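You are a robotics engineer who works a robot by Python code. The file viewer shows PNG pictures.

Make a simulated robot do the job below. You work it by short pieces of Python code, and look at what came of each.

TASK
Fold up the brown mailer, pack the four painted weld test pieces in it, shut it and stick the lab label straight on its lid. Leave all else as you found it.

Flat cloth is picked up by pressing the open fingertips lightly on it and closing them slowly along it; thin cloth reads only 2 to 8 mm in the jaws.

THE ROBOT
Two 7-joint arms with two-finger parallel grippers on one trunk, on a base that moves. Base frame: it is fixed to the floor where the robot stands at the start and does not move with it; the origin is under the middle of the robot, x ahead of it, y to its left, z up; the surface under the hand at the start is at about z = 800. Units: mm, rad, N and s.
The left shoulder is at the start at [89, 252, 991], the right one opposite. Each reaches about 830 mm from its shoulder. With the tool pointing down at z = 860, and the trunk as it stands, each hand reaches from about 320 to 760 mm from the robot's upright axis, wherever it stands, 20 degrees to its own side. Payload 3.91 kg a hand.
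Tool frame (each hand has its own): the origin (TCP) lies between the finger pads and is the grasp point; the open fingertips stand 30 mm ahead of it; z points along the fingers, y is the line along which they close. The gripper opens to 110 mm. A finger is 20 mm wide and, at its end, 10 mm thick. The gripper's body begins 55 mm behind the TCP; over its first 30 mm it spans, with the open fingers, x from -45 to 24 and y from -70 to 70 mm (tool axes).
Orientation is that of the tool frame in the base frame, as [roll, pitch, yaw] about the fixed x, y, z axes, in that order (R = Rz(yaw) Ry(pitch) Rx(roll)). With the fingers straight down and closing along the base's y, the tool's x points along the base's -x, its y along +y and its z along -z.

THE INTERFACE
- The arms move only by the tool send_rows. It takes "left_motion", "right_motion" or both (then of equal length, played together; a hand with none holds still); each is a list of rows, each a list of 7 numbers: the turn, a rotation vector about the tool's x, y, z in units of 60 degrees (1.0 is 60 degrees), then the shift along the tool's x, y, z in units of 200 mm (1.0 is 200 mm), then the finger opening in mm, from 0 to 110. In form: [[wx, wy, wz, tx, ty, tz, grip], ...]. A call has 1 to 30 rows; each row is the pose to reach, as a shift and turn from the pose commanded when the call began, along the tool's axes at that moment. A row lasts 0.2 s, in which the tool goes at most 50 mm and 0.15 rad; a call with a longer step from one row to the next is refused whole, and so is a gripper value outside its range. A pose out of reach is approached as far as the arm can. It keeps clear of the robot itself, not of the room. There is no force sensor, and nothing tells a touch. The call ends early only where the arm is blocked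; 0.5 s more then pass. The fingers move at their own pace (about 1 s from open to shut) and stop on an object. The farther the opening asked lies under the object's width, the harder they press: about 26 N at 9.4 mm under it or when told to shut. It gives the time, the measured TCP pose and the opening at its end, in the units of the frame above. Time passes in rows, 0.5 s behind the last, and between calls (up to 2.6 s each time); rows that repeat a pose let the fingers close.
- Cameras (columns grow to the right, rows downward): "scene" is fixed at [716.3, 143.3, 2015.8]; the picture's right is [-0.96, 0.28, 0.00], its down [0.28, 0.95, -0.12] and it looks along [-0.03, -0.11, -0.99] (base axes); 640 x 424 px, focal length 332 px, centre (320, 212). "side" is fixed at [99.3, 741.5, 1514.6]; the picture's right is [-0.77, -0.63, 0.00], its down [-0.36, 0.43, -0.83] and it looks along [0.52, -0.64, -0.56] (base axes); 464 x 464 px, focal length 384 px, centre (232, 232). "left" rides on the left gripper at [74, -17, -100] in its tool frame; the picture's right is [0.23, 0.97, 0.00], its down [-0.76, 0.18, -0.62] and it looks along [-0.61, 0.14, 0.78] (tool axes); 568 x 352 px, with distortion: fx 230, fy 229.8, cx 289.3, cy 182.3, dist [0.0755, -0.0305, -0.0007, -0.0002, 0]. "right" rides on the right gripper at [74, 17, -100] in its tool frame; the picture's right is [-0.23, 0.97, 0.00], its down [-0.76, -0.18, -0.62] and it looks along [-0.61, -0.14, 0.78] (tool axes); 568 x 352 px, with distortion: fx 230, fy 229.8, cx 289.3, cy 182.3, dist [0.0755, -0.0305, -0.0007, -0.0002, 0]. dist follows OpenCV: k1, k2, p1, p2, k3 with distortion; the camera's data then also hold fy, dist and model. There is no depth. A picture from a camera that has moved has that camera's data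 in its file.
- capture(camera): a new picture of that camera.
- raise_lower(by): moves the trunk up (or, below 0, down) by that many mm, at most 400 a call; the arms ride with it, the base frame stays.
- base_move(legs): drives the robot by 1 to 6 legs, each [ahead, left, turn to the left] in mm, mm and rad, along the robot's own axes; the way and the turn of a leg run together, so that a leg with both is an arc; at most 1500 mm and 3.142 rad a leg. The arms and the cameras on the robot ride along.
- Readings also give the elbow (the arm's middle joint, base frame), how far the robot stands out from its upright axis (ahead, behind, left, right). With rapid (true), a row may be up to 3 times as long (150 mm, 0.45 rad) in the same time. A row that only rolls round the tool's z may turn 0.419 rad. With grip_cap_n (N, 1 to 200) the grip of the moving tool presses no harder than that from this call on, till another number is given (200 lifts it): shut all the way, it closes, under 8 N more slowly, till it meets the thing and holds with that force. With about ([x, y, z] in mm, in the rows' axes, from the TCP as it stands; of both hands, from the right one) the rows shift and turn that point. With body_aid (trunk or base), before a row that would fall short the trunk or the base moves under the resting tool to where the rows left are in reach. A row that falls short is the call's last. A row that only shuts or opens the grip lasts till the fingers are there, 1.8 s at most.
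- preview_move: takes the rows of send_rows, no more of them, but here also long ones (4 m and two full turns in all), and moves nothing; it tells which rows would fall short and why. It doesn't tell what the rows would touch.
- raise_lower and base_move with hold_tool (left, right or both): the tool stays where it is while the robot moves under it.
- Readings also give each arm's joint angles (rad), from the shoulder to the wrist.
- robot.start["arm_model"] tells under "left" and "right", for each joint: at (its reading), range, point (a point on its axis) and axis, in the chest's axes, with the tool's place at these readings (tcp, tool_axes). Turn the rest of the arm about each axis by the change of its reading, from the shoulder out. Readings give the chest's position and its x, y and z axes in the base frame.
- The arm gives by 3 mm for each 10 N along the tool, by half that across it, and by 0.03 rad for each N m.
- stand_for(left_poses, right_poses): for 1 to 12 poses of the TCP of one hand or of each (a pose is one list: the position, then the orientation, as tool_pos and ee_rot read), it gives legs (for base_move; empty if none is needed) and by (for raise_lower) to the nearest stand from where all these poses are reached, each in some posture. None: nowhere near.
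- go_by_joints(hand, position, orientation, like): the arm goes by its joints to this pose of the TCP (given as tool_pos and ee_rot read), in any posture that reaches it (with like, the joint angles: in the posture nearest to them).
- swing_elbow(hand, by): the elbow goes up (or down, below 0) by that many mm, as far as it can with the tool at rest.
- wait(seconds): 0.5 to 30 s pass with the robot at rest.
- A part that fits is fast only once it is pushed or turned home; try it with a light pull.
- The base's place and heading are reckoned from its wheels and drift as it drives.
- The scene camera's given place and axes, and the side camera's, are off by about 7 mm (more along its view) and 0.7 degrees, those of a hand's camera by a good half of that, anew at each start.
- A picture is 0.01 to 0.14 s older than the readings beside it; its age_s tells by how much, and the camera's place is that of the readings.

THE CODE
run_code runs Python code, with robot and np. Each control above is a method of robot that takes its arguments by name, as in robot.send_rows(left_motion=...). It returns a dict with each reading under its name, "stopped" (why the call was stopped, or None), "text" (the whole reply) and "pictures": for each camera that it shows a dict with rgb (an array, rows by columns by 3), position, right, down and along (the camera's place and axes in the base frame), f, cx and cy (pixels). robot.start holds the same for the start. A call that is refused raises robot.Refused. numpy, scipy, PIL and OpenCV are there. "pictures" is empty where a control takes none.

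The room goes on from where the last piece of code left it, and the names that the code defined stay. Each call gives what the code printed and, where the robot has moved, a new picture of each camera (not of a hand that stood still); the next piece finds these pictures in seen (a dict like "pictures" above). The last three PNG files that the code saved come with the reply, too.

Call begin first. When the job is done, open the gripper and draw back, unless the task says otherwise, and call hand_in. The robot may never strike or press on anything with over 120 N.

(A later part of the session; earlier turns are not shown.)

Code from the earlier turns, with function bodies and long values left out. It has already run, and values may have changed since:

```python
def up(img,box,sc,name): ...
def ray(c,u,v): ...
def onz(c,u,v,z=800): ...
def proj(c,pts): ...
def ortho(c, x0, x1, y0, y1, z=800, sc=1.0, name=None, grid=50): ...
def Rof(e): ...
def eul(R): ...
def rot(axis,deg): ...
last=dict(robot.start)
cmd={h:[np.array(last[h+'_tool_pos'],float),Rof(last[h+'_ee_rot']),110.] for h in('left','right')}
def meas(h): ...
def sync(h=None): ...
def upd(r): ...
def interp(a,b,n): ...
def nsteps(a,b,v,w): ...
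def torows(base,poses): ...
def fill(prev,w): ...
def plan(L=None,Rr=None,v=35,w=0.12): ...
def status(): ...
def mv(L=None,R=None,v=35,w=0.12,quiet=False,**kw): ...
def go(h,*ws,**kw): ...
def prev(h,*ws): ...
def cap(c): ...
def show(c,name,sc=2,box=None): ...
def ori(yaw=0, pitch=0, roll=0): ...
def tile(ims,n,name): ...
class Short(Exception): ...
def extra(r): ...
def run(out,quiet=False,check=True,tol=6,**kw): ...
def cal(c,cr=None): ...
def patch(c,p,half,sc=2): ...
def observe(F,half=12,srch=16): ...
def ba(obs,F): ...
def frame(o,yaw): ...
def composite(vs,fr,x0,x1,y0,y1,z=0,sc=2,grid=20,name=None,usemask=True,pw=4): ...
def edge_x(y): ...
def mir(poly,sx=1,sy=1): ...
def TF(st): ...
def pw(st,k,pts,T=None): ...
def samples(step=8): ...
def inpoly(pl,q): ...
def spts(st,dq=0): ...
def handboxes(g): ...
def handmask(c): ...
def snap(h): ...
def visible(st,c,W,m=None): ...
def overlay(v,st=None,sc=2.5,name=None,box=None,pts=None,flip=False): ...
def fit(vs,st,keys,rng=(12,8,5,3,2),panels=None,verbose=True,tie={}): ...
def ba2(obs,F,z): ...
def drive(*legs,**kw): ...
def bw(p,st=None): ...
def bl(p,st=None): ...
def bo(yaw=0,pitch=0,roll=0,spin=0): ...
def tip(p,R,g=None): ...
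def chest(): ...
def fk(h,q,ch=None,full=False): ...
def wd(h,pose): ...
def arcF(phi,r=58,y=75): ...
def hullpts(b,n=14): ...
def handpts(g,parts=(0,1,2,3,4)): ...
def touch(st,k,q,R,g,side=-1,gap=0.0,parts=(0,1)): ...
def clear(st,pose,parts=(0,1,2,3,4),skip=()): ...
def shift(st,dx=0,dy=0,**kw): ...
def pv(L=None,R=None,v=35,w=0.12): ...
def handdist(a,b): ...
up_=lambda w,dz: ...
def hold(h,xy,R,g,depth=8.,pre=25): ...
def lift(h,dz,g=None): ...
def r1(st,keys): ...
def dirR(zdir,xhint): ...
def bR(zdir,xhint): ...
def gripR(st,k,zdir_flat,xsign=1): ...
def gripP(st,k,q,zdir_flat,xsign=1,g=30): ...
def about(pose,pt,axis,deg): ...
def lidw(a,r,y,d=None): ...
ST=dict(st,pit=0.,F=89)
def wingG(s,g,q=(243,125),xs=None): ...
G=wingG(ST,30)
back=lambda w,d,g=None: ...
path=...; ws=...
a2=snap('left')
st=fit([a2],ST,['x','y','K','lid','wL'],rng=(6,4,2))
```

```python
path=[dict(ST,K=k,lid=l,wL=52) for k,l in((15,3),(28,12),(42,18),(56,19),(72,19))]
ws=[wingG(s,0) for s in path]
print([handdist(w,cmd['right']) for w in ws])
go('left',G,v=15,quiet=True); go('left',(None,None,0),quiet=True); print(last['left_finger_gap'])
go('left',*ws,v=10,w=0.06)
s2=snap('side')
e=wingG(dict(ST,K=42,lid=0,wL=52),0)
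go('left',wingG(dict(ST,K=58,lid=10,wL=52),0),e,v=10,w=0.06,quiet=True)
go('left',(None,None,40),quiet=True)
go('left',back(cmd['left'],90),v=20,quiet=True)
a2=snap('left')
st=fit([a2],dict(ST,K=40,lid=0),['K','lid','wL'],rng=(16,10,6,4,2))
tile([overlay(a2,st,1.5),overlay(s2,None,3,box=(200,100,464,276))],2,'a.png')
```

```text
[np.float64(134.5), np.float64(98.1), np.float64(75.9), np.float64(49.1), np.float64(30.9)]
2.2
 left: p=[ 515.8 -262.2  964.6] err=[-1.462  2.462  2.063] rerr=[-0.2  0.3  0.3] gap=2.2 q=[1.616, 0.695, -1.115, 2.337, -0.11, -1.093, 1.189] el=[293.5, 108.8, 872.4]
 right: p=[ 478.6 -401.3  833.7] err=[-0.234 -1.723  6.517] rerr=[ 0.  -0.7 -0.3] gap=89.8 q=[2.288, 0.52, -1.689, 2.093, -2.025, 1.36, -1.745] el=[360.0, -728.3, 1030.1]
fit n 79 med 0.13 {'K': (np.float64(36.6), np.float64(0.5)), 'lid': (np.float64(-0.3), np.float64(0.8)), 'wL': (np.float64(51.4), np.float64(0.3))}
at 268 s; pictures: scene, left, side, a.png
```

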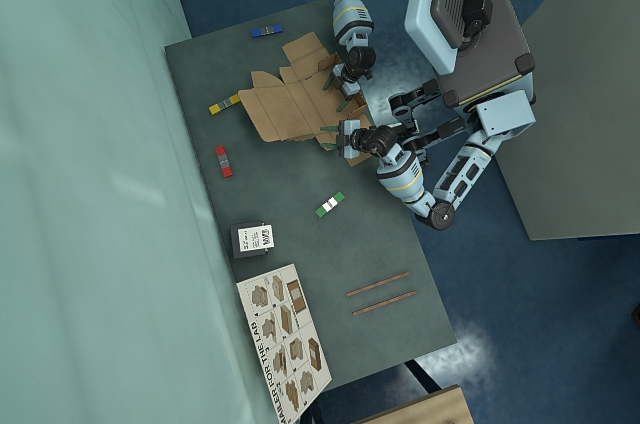

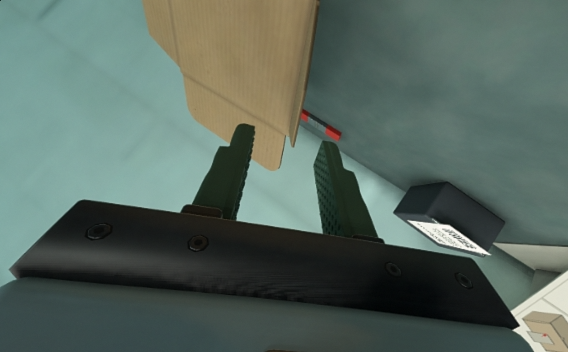

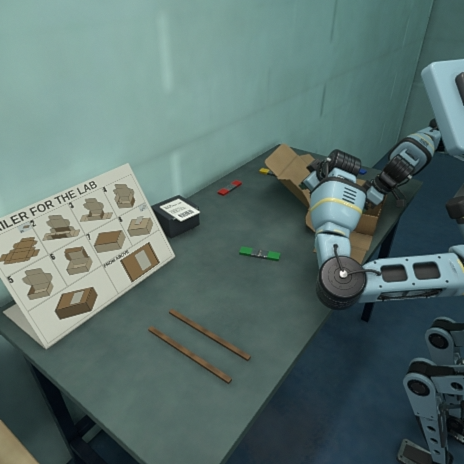

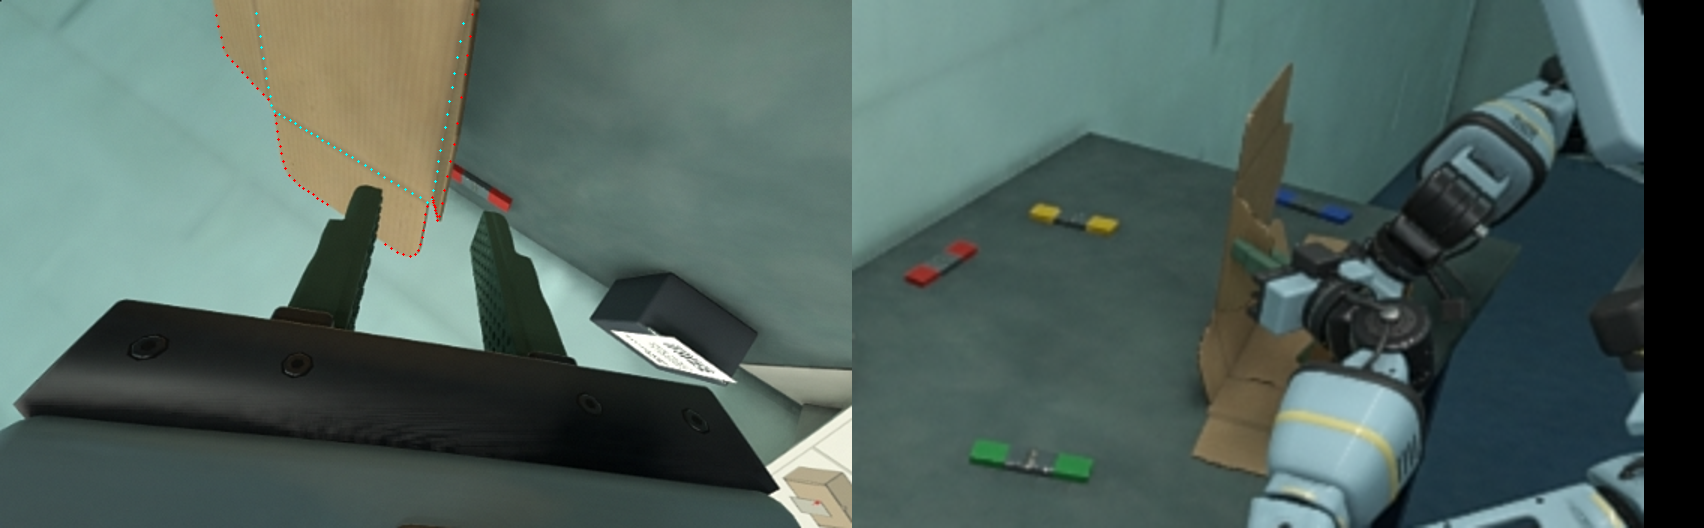

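```python
ST=dict(ST,K=36.6,lid=0,wL=52)
RS=bR([-0.27,-1,-0.08],[0,0,1])
def lidw(a,r,y,d=None):
    d=38*(r-77)/r if d is None else d
    s=dict(ST,K=a,lid=d); return touch(s,'lid',(77.5+r,y),RS,0),s
seq=[(28,125,90,0),(37,122,90,0),(50,120,90,8),(62,116,90,None),(76,112,90,None),(90,108,90,None)]
ws=[]
for a,r,y,d in seq:
    w,s=lidw(a,r,y,d); ws.append(w); print(a,bl(w[0]+30*RS[:,2]),clear(s,w),handdist(w,cmd['right']))
pre=[tip([150,260,160],bo(-70,45),0),tip([190,260,100],RS,0),back(ws[0],70)]
print([clear(ST,w) for w in pre+ws[:1]])
pv(L=pre+ws)
```

```text
28 [195.164  90.     44.963] {'lid': np.float64(-0.0), 'wL': np.float64(2.4), 'table': np.float64(5.5)} 173.4
37 [184.404  90.     60.853] {'lid': np.float64(-0.0), 'wL': np.float64(2.5)} 163.7
50 [162.621  90.     87.428] {'lid': np.float64(-0.0), 'wL': np.float64(2.9)} 148.0
62 [137.04  90.   102.04] {'lid': np.float64(0.0), 'wL': np.float64(3.3)} 122.8
76 [109.136  90.    109.254] {'lid': np.float64(-0.0), 'wL': np.float64(6.1)} 95.1
90 [ 84.075  90.    109.837] {'lid': np.float64(-0.0), 'wL': np.float64(5.0)} 70.1
[{}, {}, {}, {'table': np.float64(5.5)}]
30 every row is in reach
at 268 s; pictures: scene, side
```

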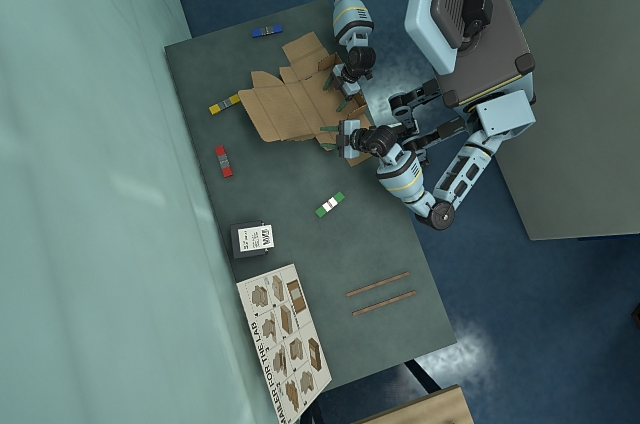

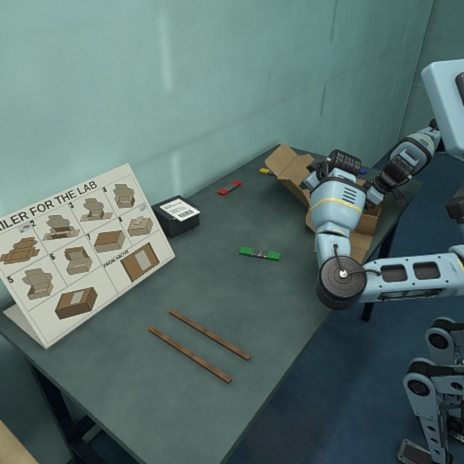

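```python
RS1=bR([-0.27,-1,-0.22],[0,0,1])
def lidw(a,r,y,d=None,R=None):
    d=38*(r-77)/r if d is None else d
    s=dict(ST,K=a,lid=d); return touch(s,'lid',(77.5+r,y),RS if R is None else R,0),s
seq=[(30,145,88,0,RS1),(38,135,88,0,RS1),(50,122,88,8,RS1),(62,116,88,None,RS),(76,112,88,None,RS),(90,108,88,None,RS)]
ws=[]
for a,r,y,d,R in seq:
    w,s=lidw(a,r,y,d,R); ws.append(w); print(a,bl(w[0]+30*R[:,2]),clear(s,w))
pre=[tip([150,260,160],bo(-70,45),0),tip([210,250,120],RS1,0),back(ws[0],70)]
go('left',*pre,quiet=True)
go('left',ws[0],v=15,quiet=True)
go('left',*ws[1:],v=10,w=0.05)
a2=snap('left')
st=fit([a2],dict(s),['x','y','yaw','K','lid','wL'],rng=(16,12,8,6,4,2))
overlay(a2,st,2,'a.png');
```

```text
30 [211.801  88.     57.384] {'lid': np.float64(0.0), 'wL': np.float64(1.4)}
38 [194.615  88.     69.376] {'lid': np.float64(-0.0), 'wL': np.float64(1.5)}
50 [164.446  88.     88.646] {'lid': np.float64(0.0), 'wL': np.float64(1.8)}
62 [137.04  88.   102.04] {'lid': np.float64(0.0), 'wL': np.float64(4.2)}
76 [109.136  88.    109.254] {'lid': np.float64(-0.0), 'wL': np.float64(4.5)}
90 [ 84.075  88.    109.837] {'lid': np.float64(-0.0), 'wL': np.float64(5.9)}
 left: p=[ 551.9 -273.9  915.9] err=[-0.005  2.305  2.253] rerr=[ 0.  -0.3  0.4] gap=0.0 q=[1.651, 0.63, -0.958, 1.518, 2.421, -0.941, 1.906] el=[310.2, 90.7, 872.7]
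 right: p=[ 478.6 -401.3  833.7] err=[-0.234 -1.723  6.517] rerr=[ 0.  -0.7 -0.3] gap=89.8 q=[2.288, 0.52, -1.689, 2.093, -2.025, 1.36, -1.745] el=[360.0, -728.3, 1030.1]
fit n 88 med 0.1 {'x': (np.float64(486.3), np.float64(0.4)), 'y': (np.float64(-412.7), np.float64(0.3)), 'yaw': (np.float64(13.6), np.float64(0.2)), 'K': (np.float64(87.0), np.float64(0.4)), 'lid': (np.float64(13.4), np.float64(1.2)), 'wL': (np.float64(52.1), np.float64(1.1))}
at 281 s; pictures: scene, left, side, a.png
```

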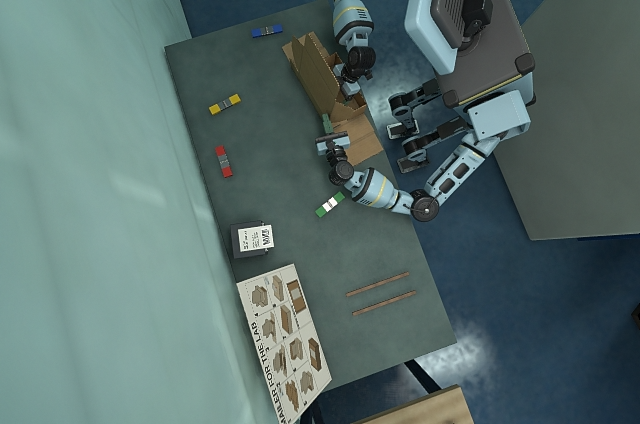

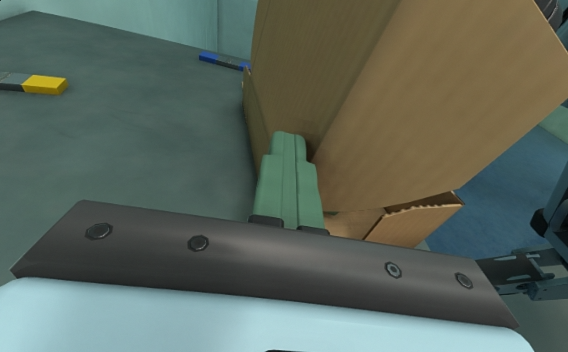

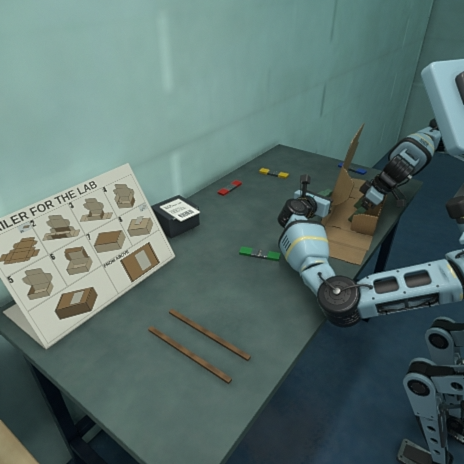

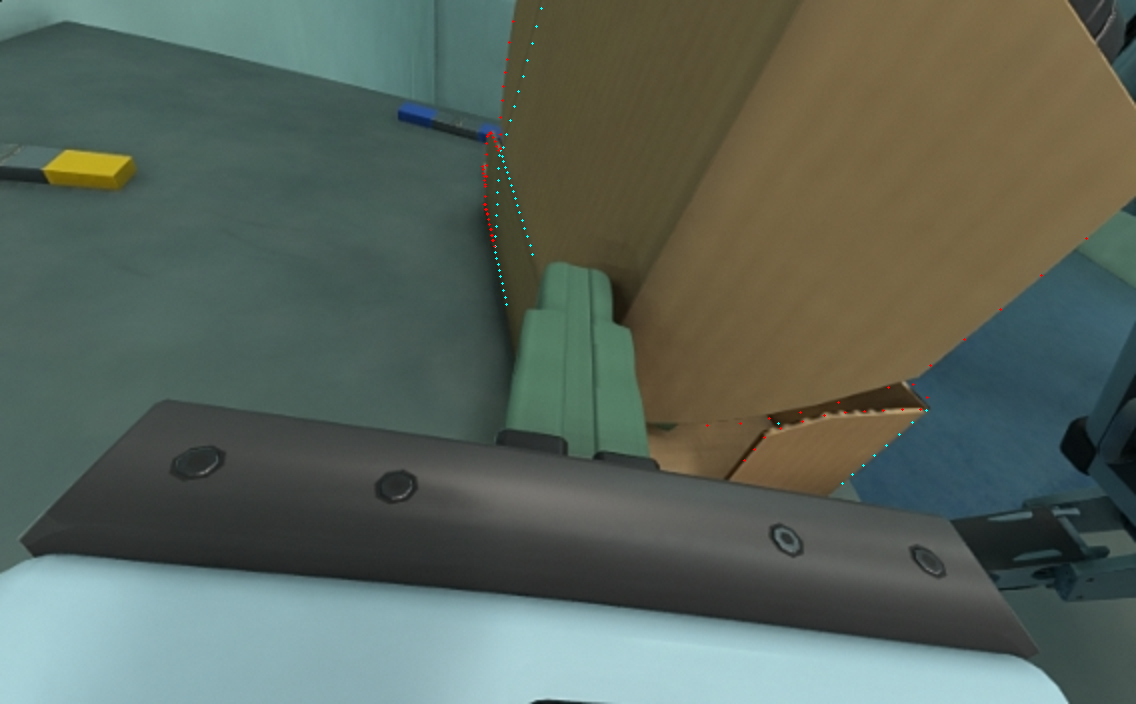

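```python
seq=[(100,106,88,10),(110,104,88,6),(116,103,88,2),(122,102,88,-3)]
ws2=[]
for a,r,y,d in seq:
    w,s=lidw(a,r,y,d); ws2.append(w); print(a,bl(w[0]+30*RS[:,2]),clear(s,w),handdist(w,cmd['right']))
go('left',*ws2[:2],v=8)
go('left',*ws2[2:],v=5)
a1=snap('left'); s2=snap('side')
go('left',ws2[1],ws[-1],lidw(72,112,88,0)[0],v=10,quiet=True)
go('left',back(cmd['left'],130),quiet=True)
go('left',tip([70,300,150],bR([-0.1,-1,-0.1],[0,0,1]),0),quiet=True)
a2=snap('left')
st=fit([a2],dict(ST,K=86,lid=0),['x','y','yaw','K','lid','wL','F'],rng=(16,12,8,6,4,2))
s1=fit([a1],dict(st,K=120,lid=-2),['K','lid','wL'],rng=(12,8,6,4,2))
tile([overlay(a1,s1,1.5),overlay(a2,st,1.5),overlay(s2,None,3,box=(200,100,464,276))],2,'a.png')
```

```text
100 [ 67.172  88.    107.799] {'lid': np.float64(-0.0), 'wL': np.float64(6.0)} 53.0
110 [ 52.242  88.    102.922] {'lid': np.float64(-0.0), 'wL': np.float64(6.0)} 38.0
116 [44.366 88.    98.984] {'lid': np.float64(0.0), 'wL': np.float64(6.0)} 30.0
122 [37.347 88.    94.244] {'lid': np.float64(-0.0), 'wL': np.float64(6.0)} 22.9
 left: p=[ 519.6 -280.7  908.5] err=[-1.301  2.724  1.768] rerr=[-0.1 -0.2  0.2] gap=0.0 q=[1.599, 0.681, -0.963, 1.665, 2.395, -0.857, 1.941] el=[293.4, 103.1, 867.1]
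 right: p=[ 479.3 -400.1  834.1] err=[ 0.466 -0.523  6.917] rerr=[ 0.  -0.7 -0.2] gap=89.8 q=[2.288, 0.52, -1.689, 2.093, -2.025, 1.36, -1.745] el=[360.0, -728.3, 1030.1]
 left: p=[ 504.8 -285.8  900.9] err=[-1.595  1.002  2.845] rerr=[-0.1 -0.3  0.4] gap=0.0 q=[1.567, 0.696, -0.967, 1.719, 2.382, -0.822, 1.943] el=[286.1, 111.3, 857.7]
 right: p=[ 479.3 -400.1  834.1] err=[ 0.466 -0.523  6.917] rerr=[ 0.  -0.7 -0.2] gap=89.8 q=[2.288, 0.52, -1.689, 2.093, -2.025, 1.36, -1.745] el=[360.0, -728.3, 1030.1]
fit n 158 med 0.2 {'x': (np.float64(509.4), np.float64(0.3)), 'y': (np.float64(-391.8), np.float64(0.8)), 'yaw': (np.float64(19.4), np.float64(0.1)), 'K': (np.float64(81.0), np.float64(0.4)), 'lid': (np.float64(0.4), np.float64(0.7)), 'wL': (np.float64(105.8), np.float64(1.4)), 'F': (np.float64(81.5), np.float64(0.7))}
fit n 16 med 0.14 {'K': (np.float64(121.1), np.float64(0.7)), 'lid': (np.float64(-29.1), np.float64(2.1)), 'wL': (np.float64(105.8), np.float64(20.0))}
at 288 s; pictures: scene, left, side, a.png
```

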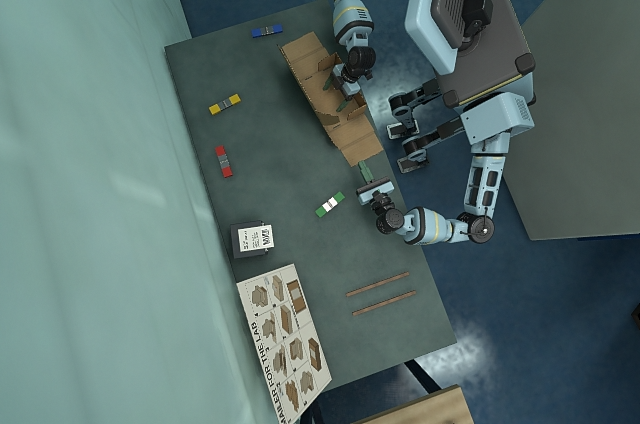

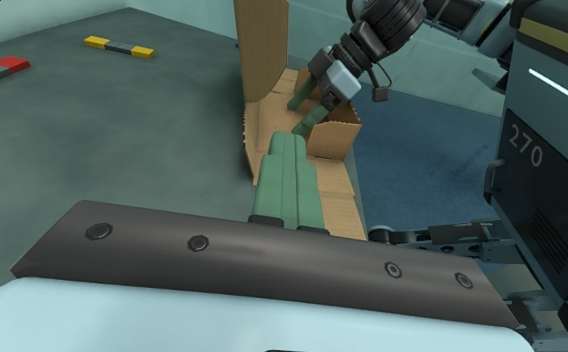

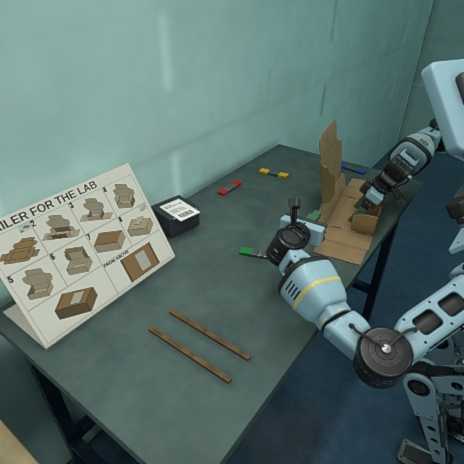

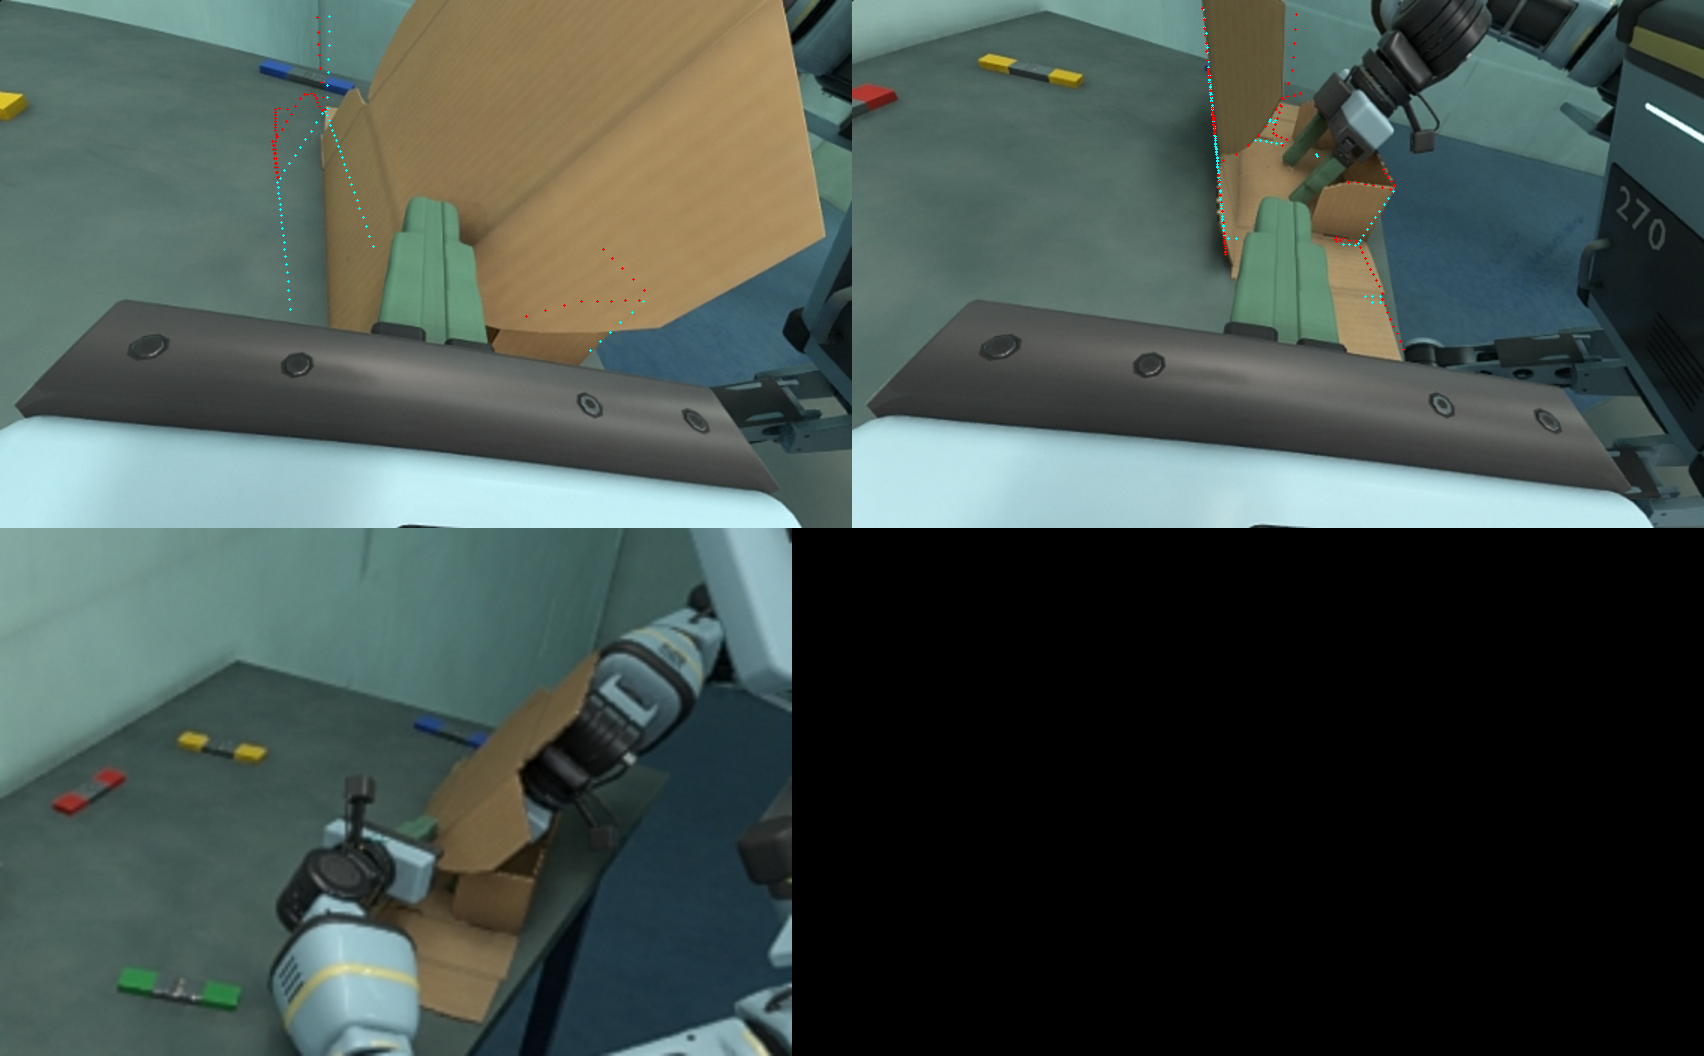

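```python
def look(h,target,frm,xhint=(0,0,1),g=110,off=22):
    """hand pose whose camera sits at frm (blank axes) and sees target between the fingers"""
    t=bw(target); o=bw(frm); d=(t-o)/np.linalg.norm(t-o)
    Q=dirR(d,rot('z',ST['yaw'])@np.array(xhint,float)); R=Q@rot('y',off)
    return (o-R@np.array([74,-17 if h=='left' else 17,-100.]),R,g)
vs=[]
for frm in ([200,400,260],[20,400,260]):
    w=look('left',[60,60,60],frm); go('left',w,quiet=True); vs.append(snap('left'))
st=fit(vs,dict(ST,K=84,lid=0),['K','lid'],rng=(16,12,8,6,4))
st=fit(vs,st,['x','y','yaw','K','lid','wL','F'],rng=(5,4,3,2))
s1=fit([a1],dict(st,K=116,lid=5),['K','lid','wL'],rng=(12,8,6,4,2))
tile([overlay(v,st,1.5) for v in vs],2,'a.png')
```

```text
fit n 445 med 0.74 {'K': (np.float64(74.6), np.float64(0.2)), 'lid': (np.float64(4.7), np.float64(0.5))}
fit n 442 med 0.24 {'x': (np.float64(486.4), np.float64(0.2)), 'y': (np.float64(-411.7), np.float64(0.3)), 'yaw': (np.float64(12.9), np.float64(0.1)), 'K': (np.float64(72.7), np.float64(0.3)), 'lid': (np.float64(7.0), np.float64(0.5)), 'wL': (np.float64(51.7), np.float64(0.6)), 'F': (np.float64(90.8), np.float64(0.4))}
fit n 92 med 0.25 {'K': (np.float64(116.1), np.float64(0.3)), 'lid': (np.float64(6.2), np.float64(0.5)), 'wL': (np.float64(48.7), np.float64(0.3))}
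at 291 s; pictures: scene, left, side, a.png
```

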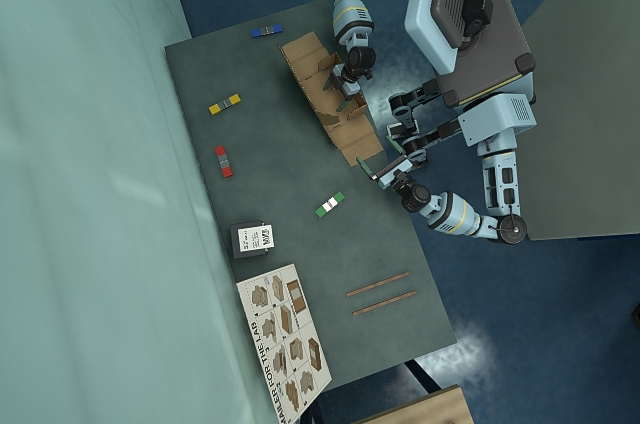

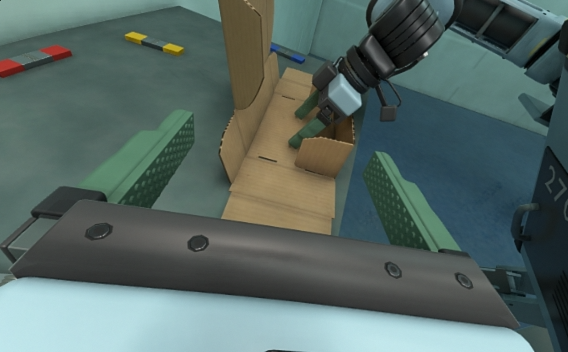

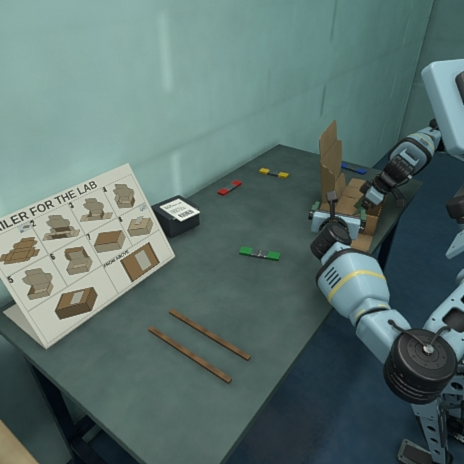

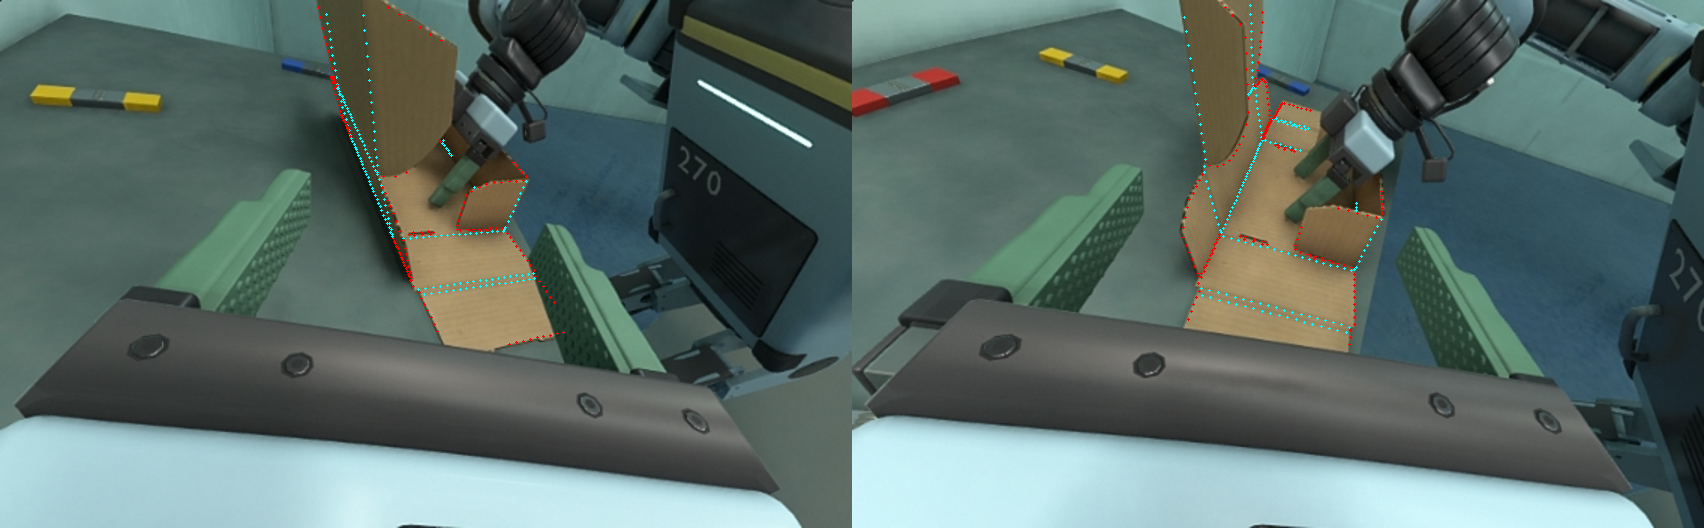

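```python
ST=st
RH=bo(0,33)
lift('right',20)
hold('right',(0,12),RH,90,depth=8,pre=16)
RS=bR([-0.27,-1,-0.1],[0,0,1])
seq=[(62,112,88,7),(75,110,88,7),(90,106,88,11),(105,102,88,11),(116,100,88,8),(125,98,88,0),(133,97,88,-8)]
ws2=[]
for a,r,y,d in seq:
    w,s=lidw(a,r,y,d); ws2.append(w); print(a,bl(w[0]+30*RS[:,2]),clear(s,w),handdist(w,cmd['right']),clear(s,cmd['right'],skip=['base']))
go('left',tip([150,240,130],RS,0),back(ws2[0],60),ws2[0],quiet=True)
go('left',*ws2[1:5],v=10,quiet=True)
```

```text
hold err [ 0.659 -0.267  7.993]
62 [139.555  88.     95.533] {'lid': np.float64(0.0), 'wL': np.float64(3.7)} 138.5 {'F': np.float64(-1.5), 'table': np.float64(-5.0)}
75 [114.592  88.    105.289] {'lid': np.float64(-0.0), 'wL': np.float64(4.1)} 113.8 {'F': np.float64(-1.5), 'table': np.float64(-5.0)}
90 [ 84.365  88.    107.877] {'lid': np.float64(0.0), 'wL': np.float64(6.1)} 83.7 {'F': np.float64(-1.5), 'table': np.float64(-5.0)}
105 [ 59.478  88.    103.122] {'lid': np.float64(0.0), 'wL': np.float64(6.2)} 58.7 {'F': np.float64(-1.5), 'table': np.float64(-5.0)}
116 [43.205 88.    96.586] {'lid': np.float64(-0.0), 'wL': np.float64(6.2)} 42.3 {'F': np.float64(-1.5), 'table': np.float64(-5.0)}
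125 [33.505 88.    88.83 ] {'lid': np.float64(-0.0), 'eKL': np.float64(6.8), 'wL': np.float64(6.2)} 32.4 {'F': np.float64(-1.5), 'lid': np.float64(6.5), 'tuck': np.float64(4.1), 'table': np.float64(-5.0)}
133 [25.73  88.    81.251] {'lid': np.float64(0.0), 'eKL': np.float64(4.0), 'wL': np.float64(6.2)} 24.8 {'F': np.float64(-1.5), 'lid': np.float64(-0.9), 'tuck': np.float64(1.6), 'table': np.float64(-5.0)}
EXTRA: ['stopped in row 5 (left hand): the arm was blocked; the commanded pose is now the measured one']
 left: p=[ 572.4 -268.8  914.9] err=[62.346 17.614 13.931] rerr=[ 0.1 -0.2  0.2] gap=0.3 q=[1.616, 0.531, -0.817, 1.391, 2.281, -1.082, 1.957] el=[319.1, 63.3, 862.3]
 right: p=[ 465.8 -403.2  834. ] err=[-2.041  0.433  8.393] rerr=[ 0.5 -1.   0.3] gap=89.8 q=[2.276, 0.532, -1.707, 2.185, -2.157, 1.388, -1.628] el=[360.0, -734.7, 1027.2]
Traceback (most recent call last):
  File "code53", line 12, in <module>
    go('left',*ws2[1:5],v=10,quiet=True)
    ~~^^^^^^^^^^^^^^^^^^^^^^^^^^^^^^^^^^
  File "code3", line 53, in go
    def go(h,*ws,**kw): return mv(L=list(ws),**kw) if h=='left' else mv(R=list(ws),**kw)
                               ~~^^^^^^^^^^^^^^^^^
  File "code3", line 52, in mv
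    def mv(L=None,R=None,v=35,w=0.12,quiet=False,**kw): return run(plan(L,R,v,w),quiet,**kw)
                                                               ~~~^^^^^^^^^^^^^^^^^^^^^^^^^^
  File "code9", line 23, in run
    raise Short(f"stopped={r['stopped']} at chunk {i}/{N}")
Short: stopped=stopped in row 5 (left hand): the arm was blocked; the commanded pose is now the measured one at chunk 0/12
at 298 s; pictures: scene, right, left, side
```

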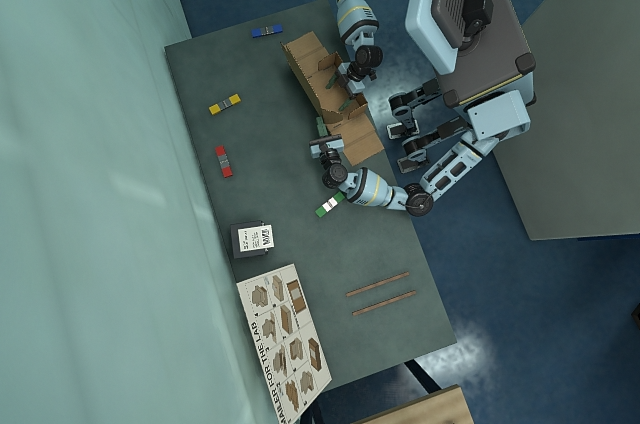

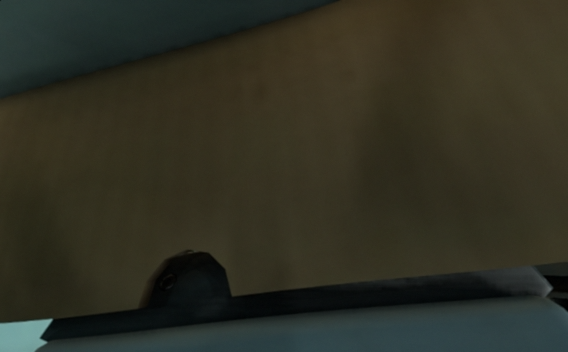

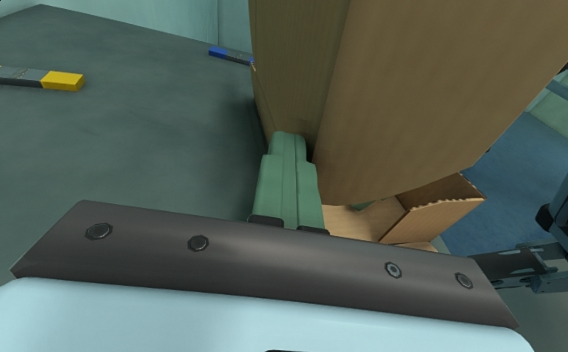

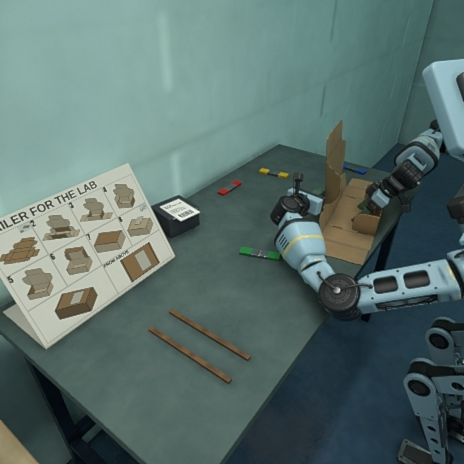

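```python
def elbow(h,by):
    r=upd(robot.swing_elbow(hand=h,by=by)); print(h,'elbow',last[h+'_elbow'],r['stopped'],extra(r),last[h+'_joint angles'],meas(h)[0]-cmd[h][0])
elbow('left',110)
a2=snap('left')
st=fit([a2],dict(ST,K=80,lid=10),['K','lid','wL','F'],rng=(12,8,6,4,2))
pv(L=ws2[2:])
overlay(a2,st,1.5,'a.png');
```

```text
left elbow [325.0, 98.8, 931.8] None ['left hand out of reach, approached as far as the arm can: row 1'] [1.918, 0.663, -1.351, 1.391, 2.791, -0.908, 1.658] [ 2.4  0.8 -1.6]
fit n 83 med 0.25 {'K': (np.float64(72.1), np.float64(0.3)), 'lid': (np.float64(15.5), np.float64(0.7)), 'wL': (np.float64(41.7), np.float64(0.7)), 'F': (np.float64(87.8), np.float64(0.6))}
5 every row is in reach
at 299 s; pictures: scene, side, a.png
```

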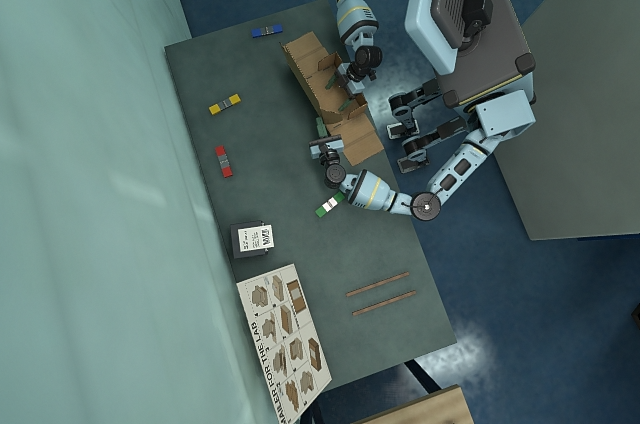

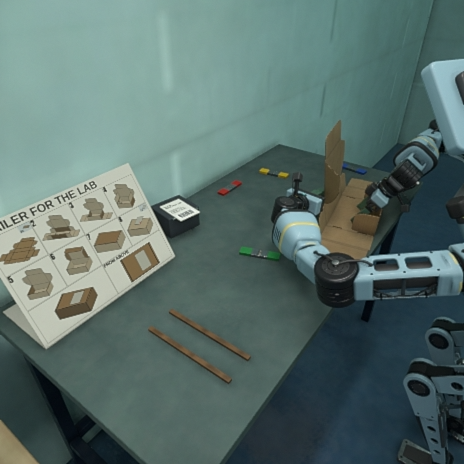

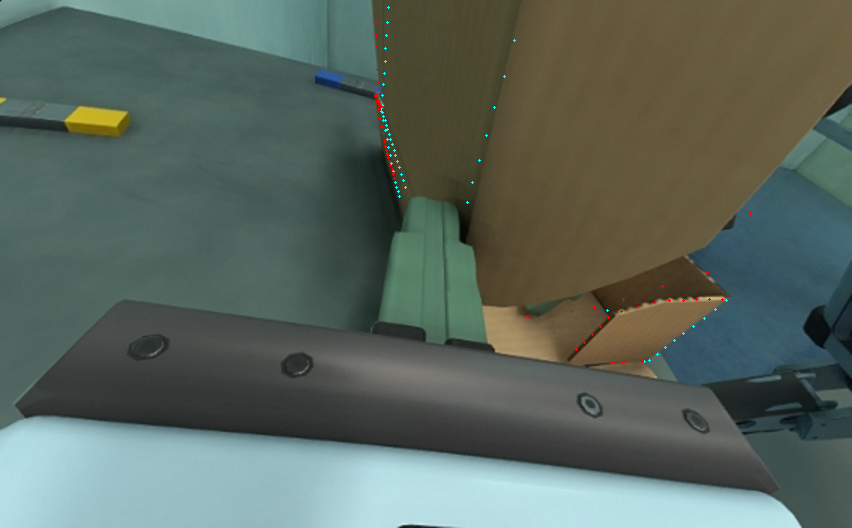

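```python
sync('left')
def elchk(h):
    e=last[h+'_elbow']; d=np.hypot(max(0,edge_x(e[1])-e[0]),max(0,e[2]-800))
    if d<100: print('LOW ELBOW',h,e); return False
    return True
for w in ws2[2:]:
    go('left',w,v=7,quiet=True); print(last['left_elbow'],meas('left')[0]-cmd['left'][0],meas('right')[0]-cmd['right'][0])
    if not elchk('left'): elbow('left',40); sync('left')
a1=snap('left')
s1=fit([a1],dict(ST,K=129,lid=-3),['K','lid','wL'],rng=(12,8,6,4,2))
overlay(a1,s1,1.5,'a.png');
```

```text
[317.8, 109.7, 922.2] [1.126 1.421 1.24 ] [-0.441  2.433  8.093]
[306.1, 111.6, 898.1] [-0.116 -1.321  0.095] [-0.541  2.433  8.093]
[294.6, 113.5, 887.4] [-0.354 -1.386 -0.469] [-0.641  2.533  8.093]
LOW ELBOW left [294.6, 113.5, 887.4]
left elbow [302.4, 124.6, 921.6] None [] [1.845, 0.761, -1.344, 1.693, 2.73, -0.719, 1.705] [-0.154 -1.786 -0.769]
[296.9, 127.9, 912.7] [-0.099  1.081  0.987] [-0.841  2.633  8.093]
[291.7, 127.0, 897.8] [1.479 0.317 4.266] [-0.841  2.633  8.093]
fit n 92 med 0.31 {'K': (np.float64(127.8), np.float64(0.4)), 'lid': (np.float64(-4.2), np.float64(0.6)), 'wL': (np.float64(49.3), np.float64(0.3))}
at 305 s; pictures: scene, left, side, a.png
```

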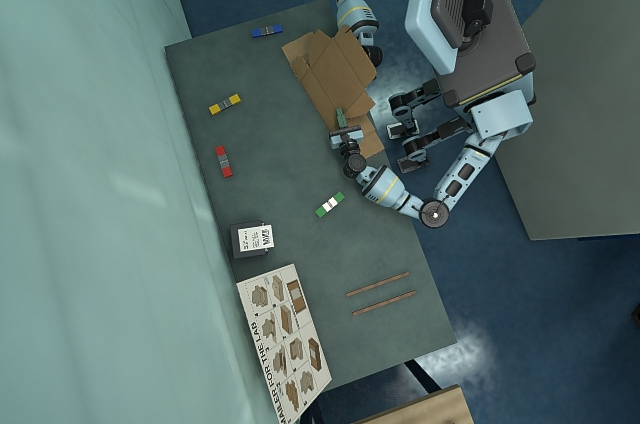

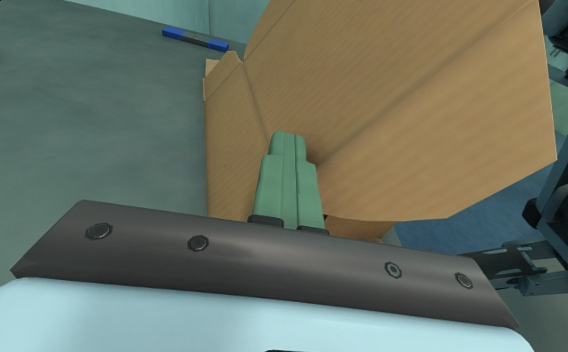

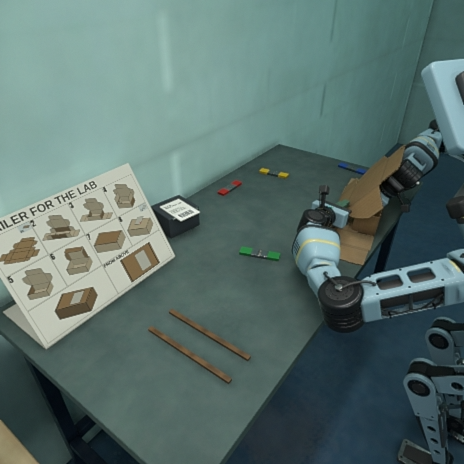

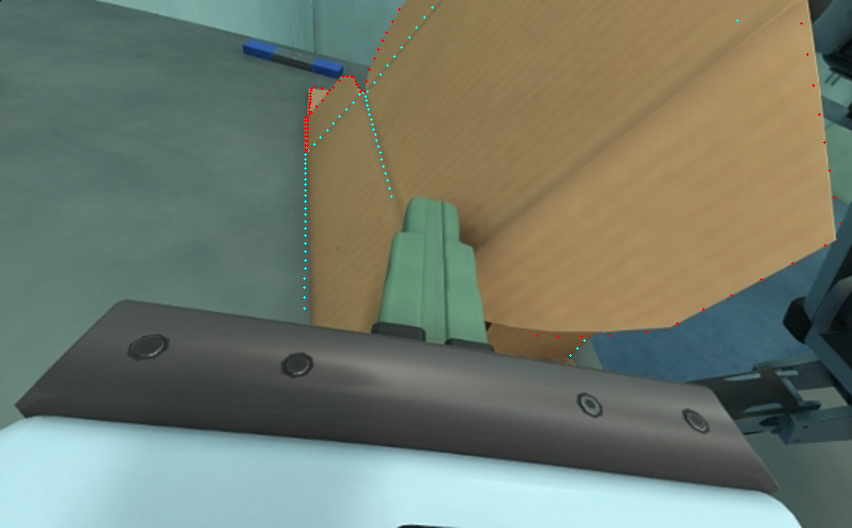

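```python
RS2=bR([-0.27,-1,-0.28],[0,0,1])
w,s=lidw(137,97,90,-11,RS2); print(clear(s,w),handdist(w,cmd['right']))
go('left',w,v=4,w=0.05,quiet=True); print(last['left_elbow'],meas('left')[0]-cmd['left'][0])
a1=snap('left'); s1=fit([a1],dict(ST,K=132,lid=-7),['K','lid','wL'],rng=(8,6,4,2))
go('left',lidw(116,102,90,4,RS2)[0],lidw(98,106,90,4,RS2)[0],v=10,quiet=True); elchk('left')
go('left',back(lidw(80,110,90,0,RS2)[0],30),v=15,quiet=True); elchk('left')
go('left',back(cmd['left'],110),quiet=True); elchk('left')
vs=[]
for frm in ([180,400,280],[20,400,280]):
    go('left',look('left',[60,60,60],frm),quiet=True); elchk('left'); vs.append(snap('left'))
st=fit(vs,dict(ST,K=88,lid=0),['K','lid'],rng=(12,8,6,4))
st=fit(vs,st,['x','y','yaw','K','lid','wL','F'],rng=(5,4,3,2))
tile([overlay(v,st,1.5) for v in vs],2,'a.png')
```

```text
{'lid': np.float64(-0.0), 'wL': np.float64(7.2)} 21.1
[296.6, 130.7, 928.0] [2.066 0.4   2.593]
fit n 85 med 0.5 {'K': (np.float64(128.9), np.float64(0.4)), 'lid': (np.float64(-1.0), np.float64(0.8)), 'wL': (np.float64(51.4), np.float64(0.3))}
fit n 303 med 1.01 {'K': (np.float64(101.6), np.float64(0.4)), 'lid': (np.float64(-15.0), np.float64(0.9))}
fit n 321 med 0.23 {'x': (np.float64(485.8), np.float64(0.2)), 'y': (np.float64(-410.8), np.float64(0.3)), 'yaw': (np.float64(14.6), np.float64(0.1)), 'K': (np.float64(98.2), np.float64(0.3)), 'lid': (np.float64(-3.5), np.float64(0.7)), 'wL': (np.float64(51.5), np.float64(4.9)), 'F': (np.float64(87.9), np.float64(0.4))}
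at 313 s; pictures: scene, left, side, a.png
```

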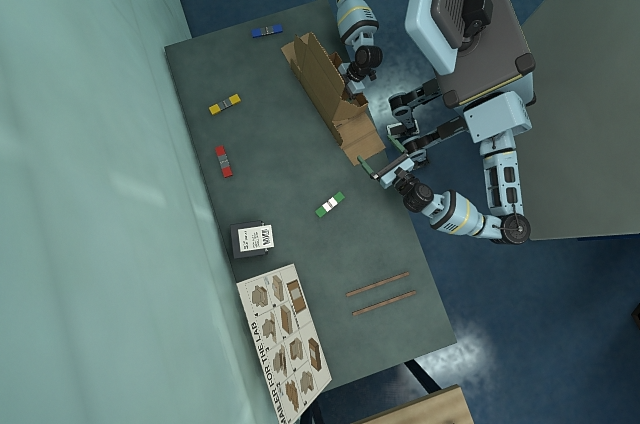

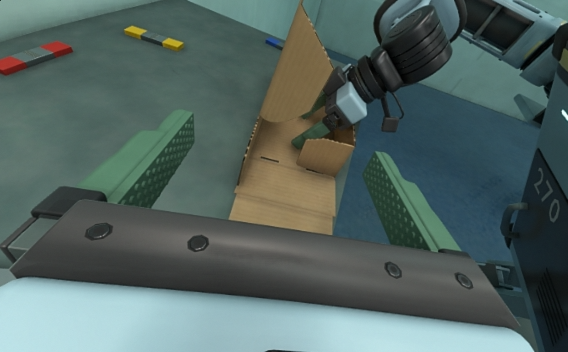

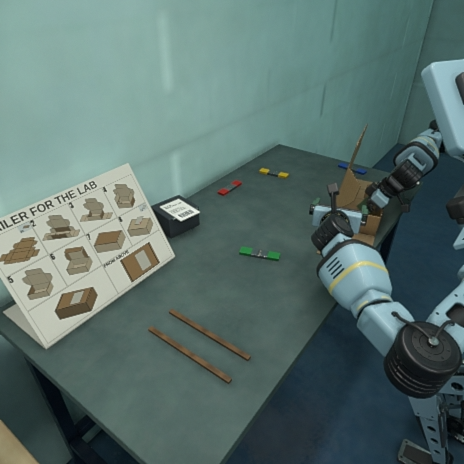

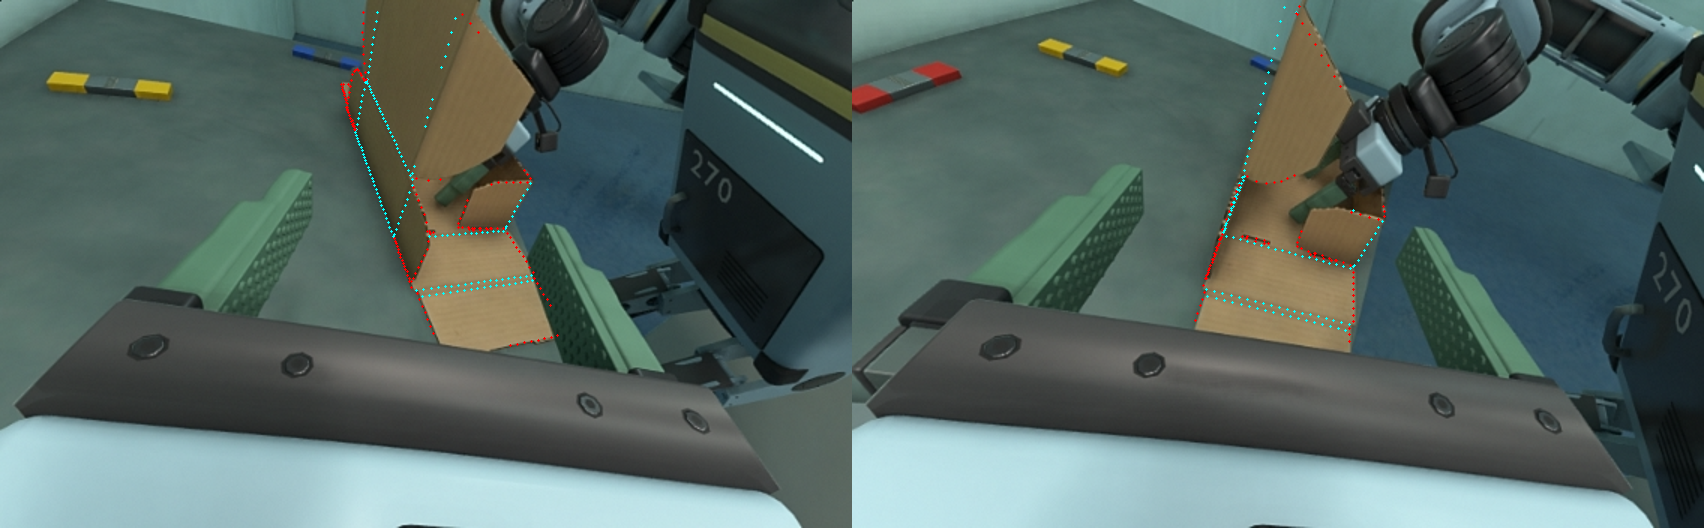

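```python
ST=st
RB=bR([0.1,-1,-0.15],[0,0,1])
def tuckw(K,l,R=None): 
    s=dict(ST,K=K,lid=l); return touch(s,'tuck',(330,75),RB if R is None else R,0,side=1),s
w0,s=tuckw(ST['K']+3,ST['lid']+2); print(clear(ST,w0),handdist(w0,cmd['right']))
go('left',back(w0,130),w0,quiet=True); elchk('left')
ws=[tuckw(K,l)[0] for K,l in((94,-6),(88,-10),(82,-14))]
go('left',*ws,v=8,quiet=True); elchk('left')
go('left',ws[1],ws[0],v=6,quiet=True)
go('left',back(cmd['left'],130),quiet=True)
vs=[]
for frm in ([20,400,280],[180,400,280]):
    go('left',look('left',[60,60,60],frm),quiet=True); elchk('left'); vs.append(snap('left'))
st=fit(vs,dict(ST,K=92,lid=-6),['K','lid'],rng=(12,8,6,4))
st=fit(vs,st,['x','y','yaw','K','lid','F'],rng=(5,4,3,2))
tile([overlay(v,st,1.5) for v in vs],2,'a.png')
```

```text
{} 84.6
fit n 436 med 0.5 {'K': (np.float64(80.7), np.float64(0.3)), 'lid': (np.float64(1.2), np.float64(0.5))}
fit n 429 med 0.23 {'x': (np.float64(485.9), np.float64(0.2)), 'y': (np.float64(-412.2), np.float64(0.3)), 'yaw': (np.float64(15.1), np.float64(0.1)), 'K': (np.float64(80.0), np.float64(0.3)), 'lid': (np.float64(1.9), np.float64(0.5)), 'F': (np.float64(88.7), np.float64(0.4))}
at 327 s; pictures: scene, left, side, a.png
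```

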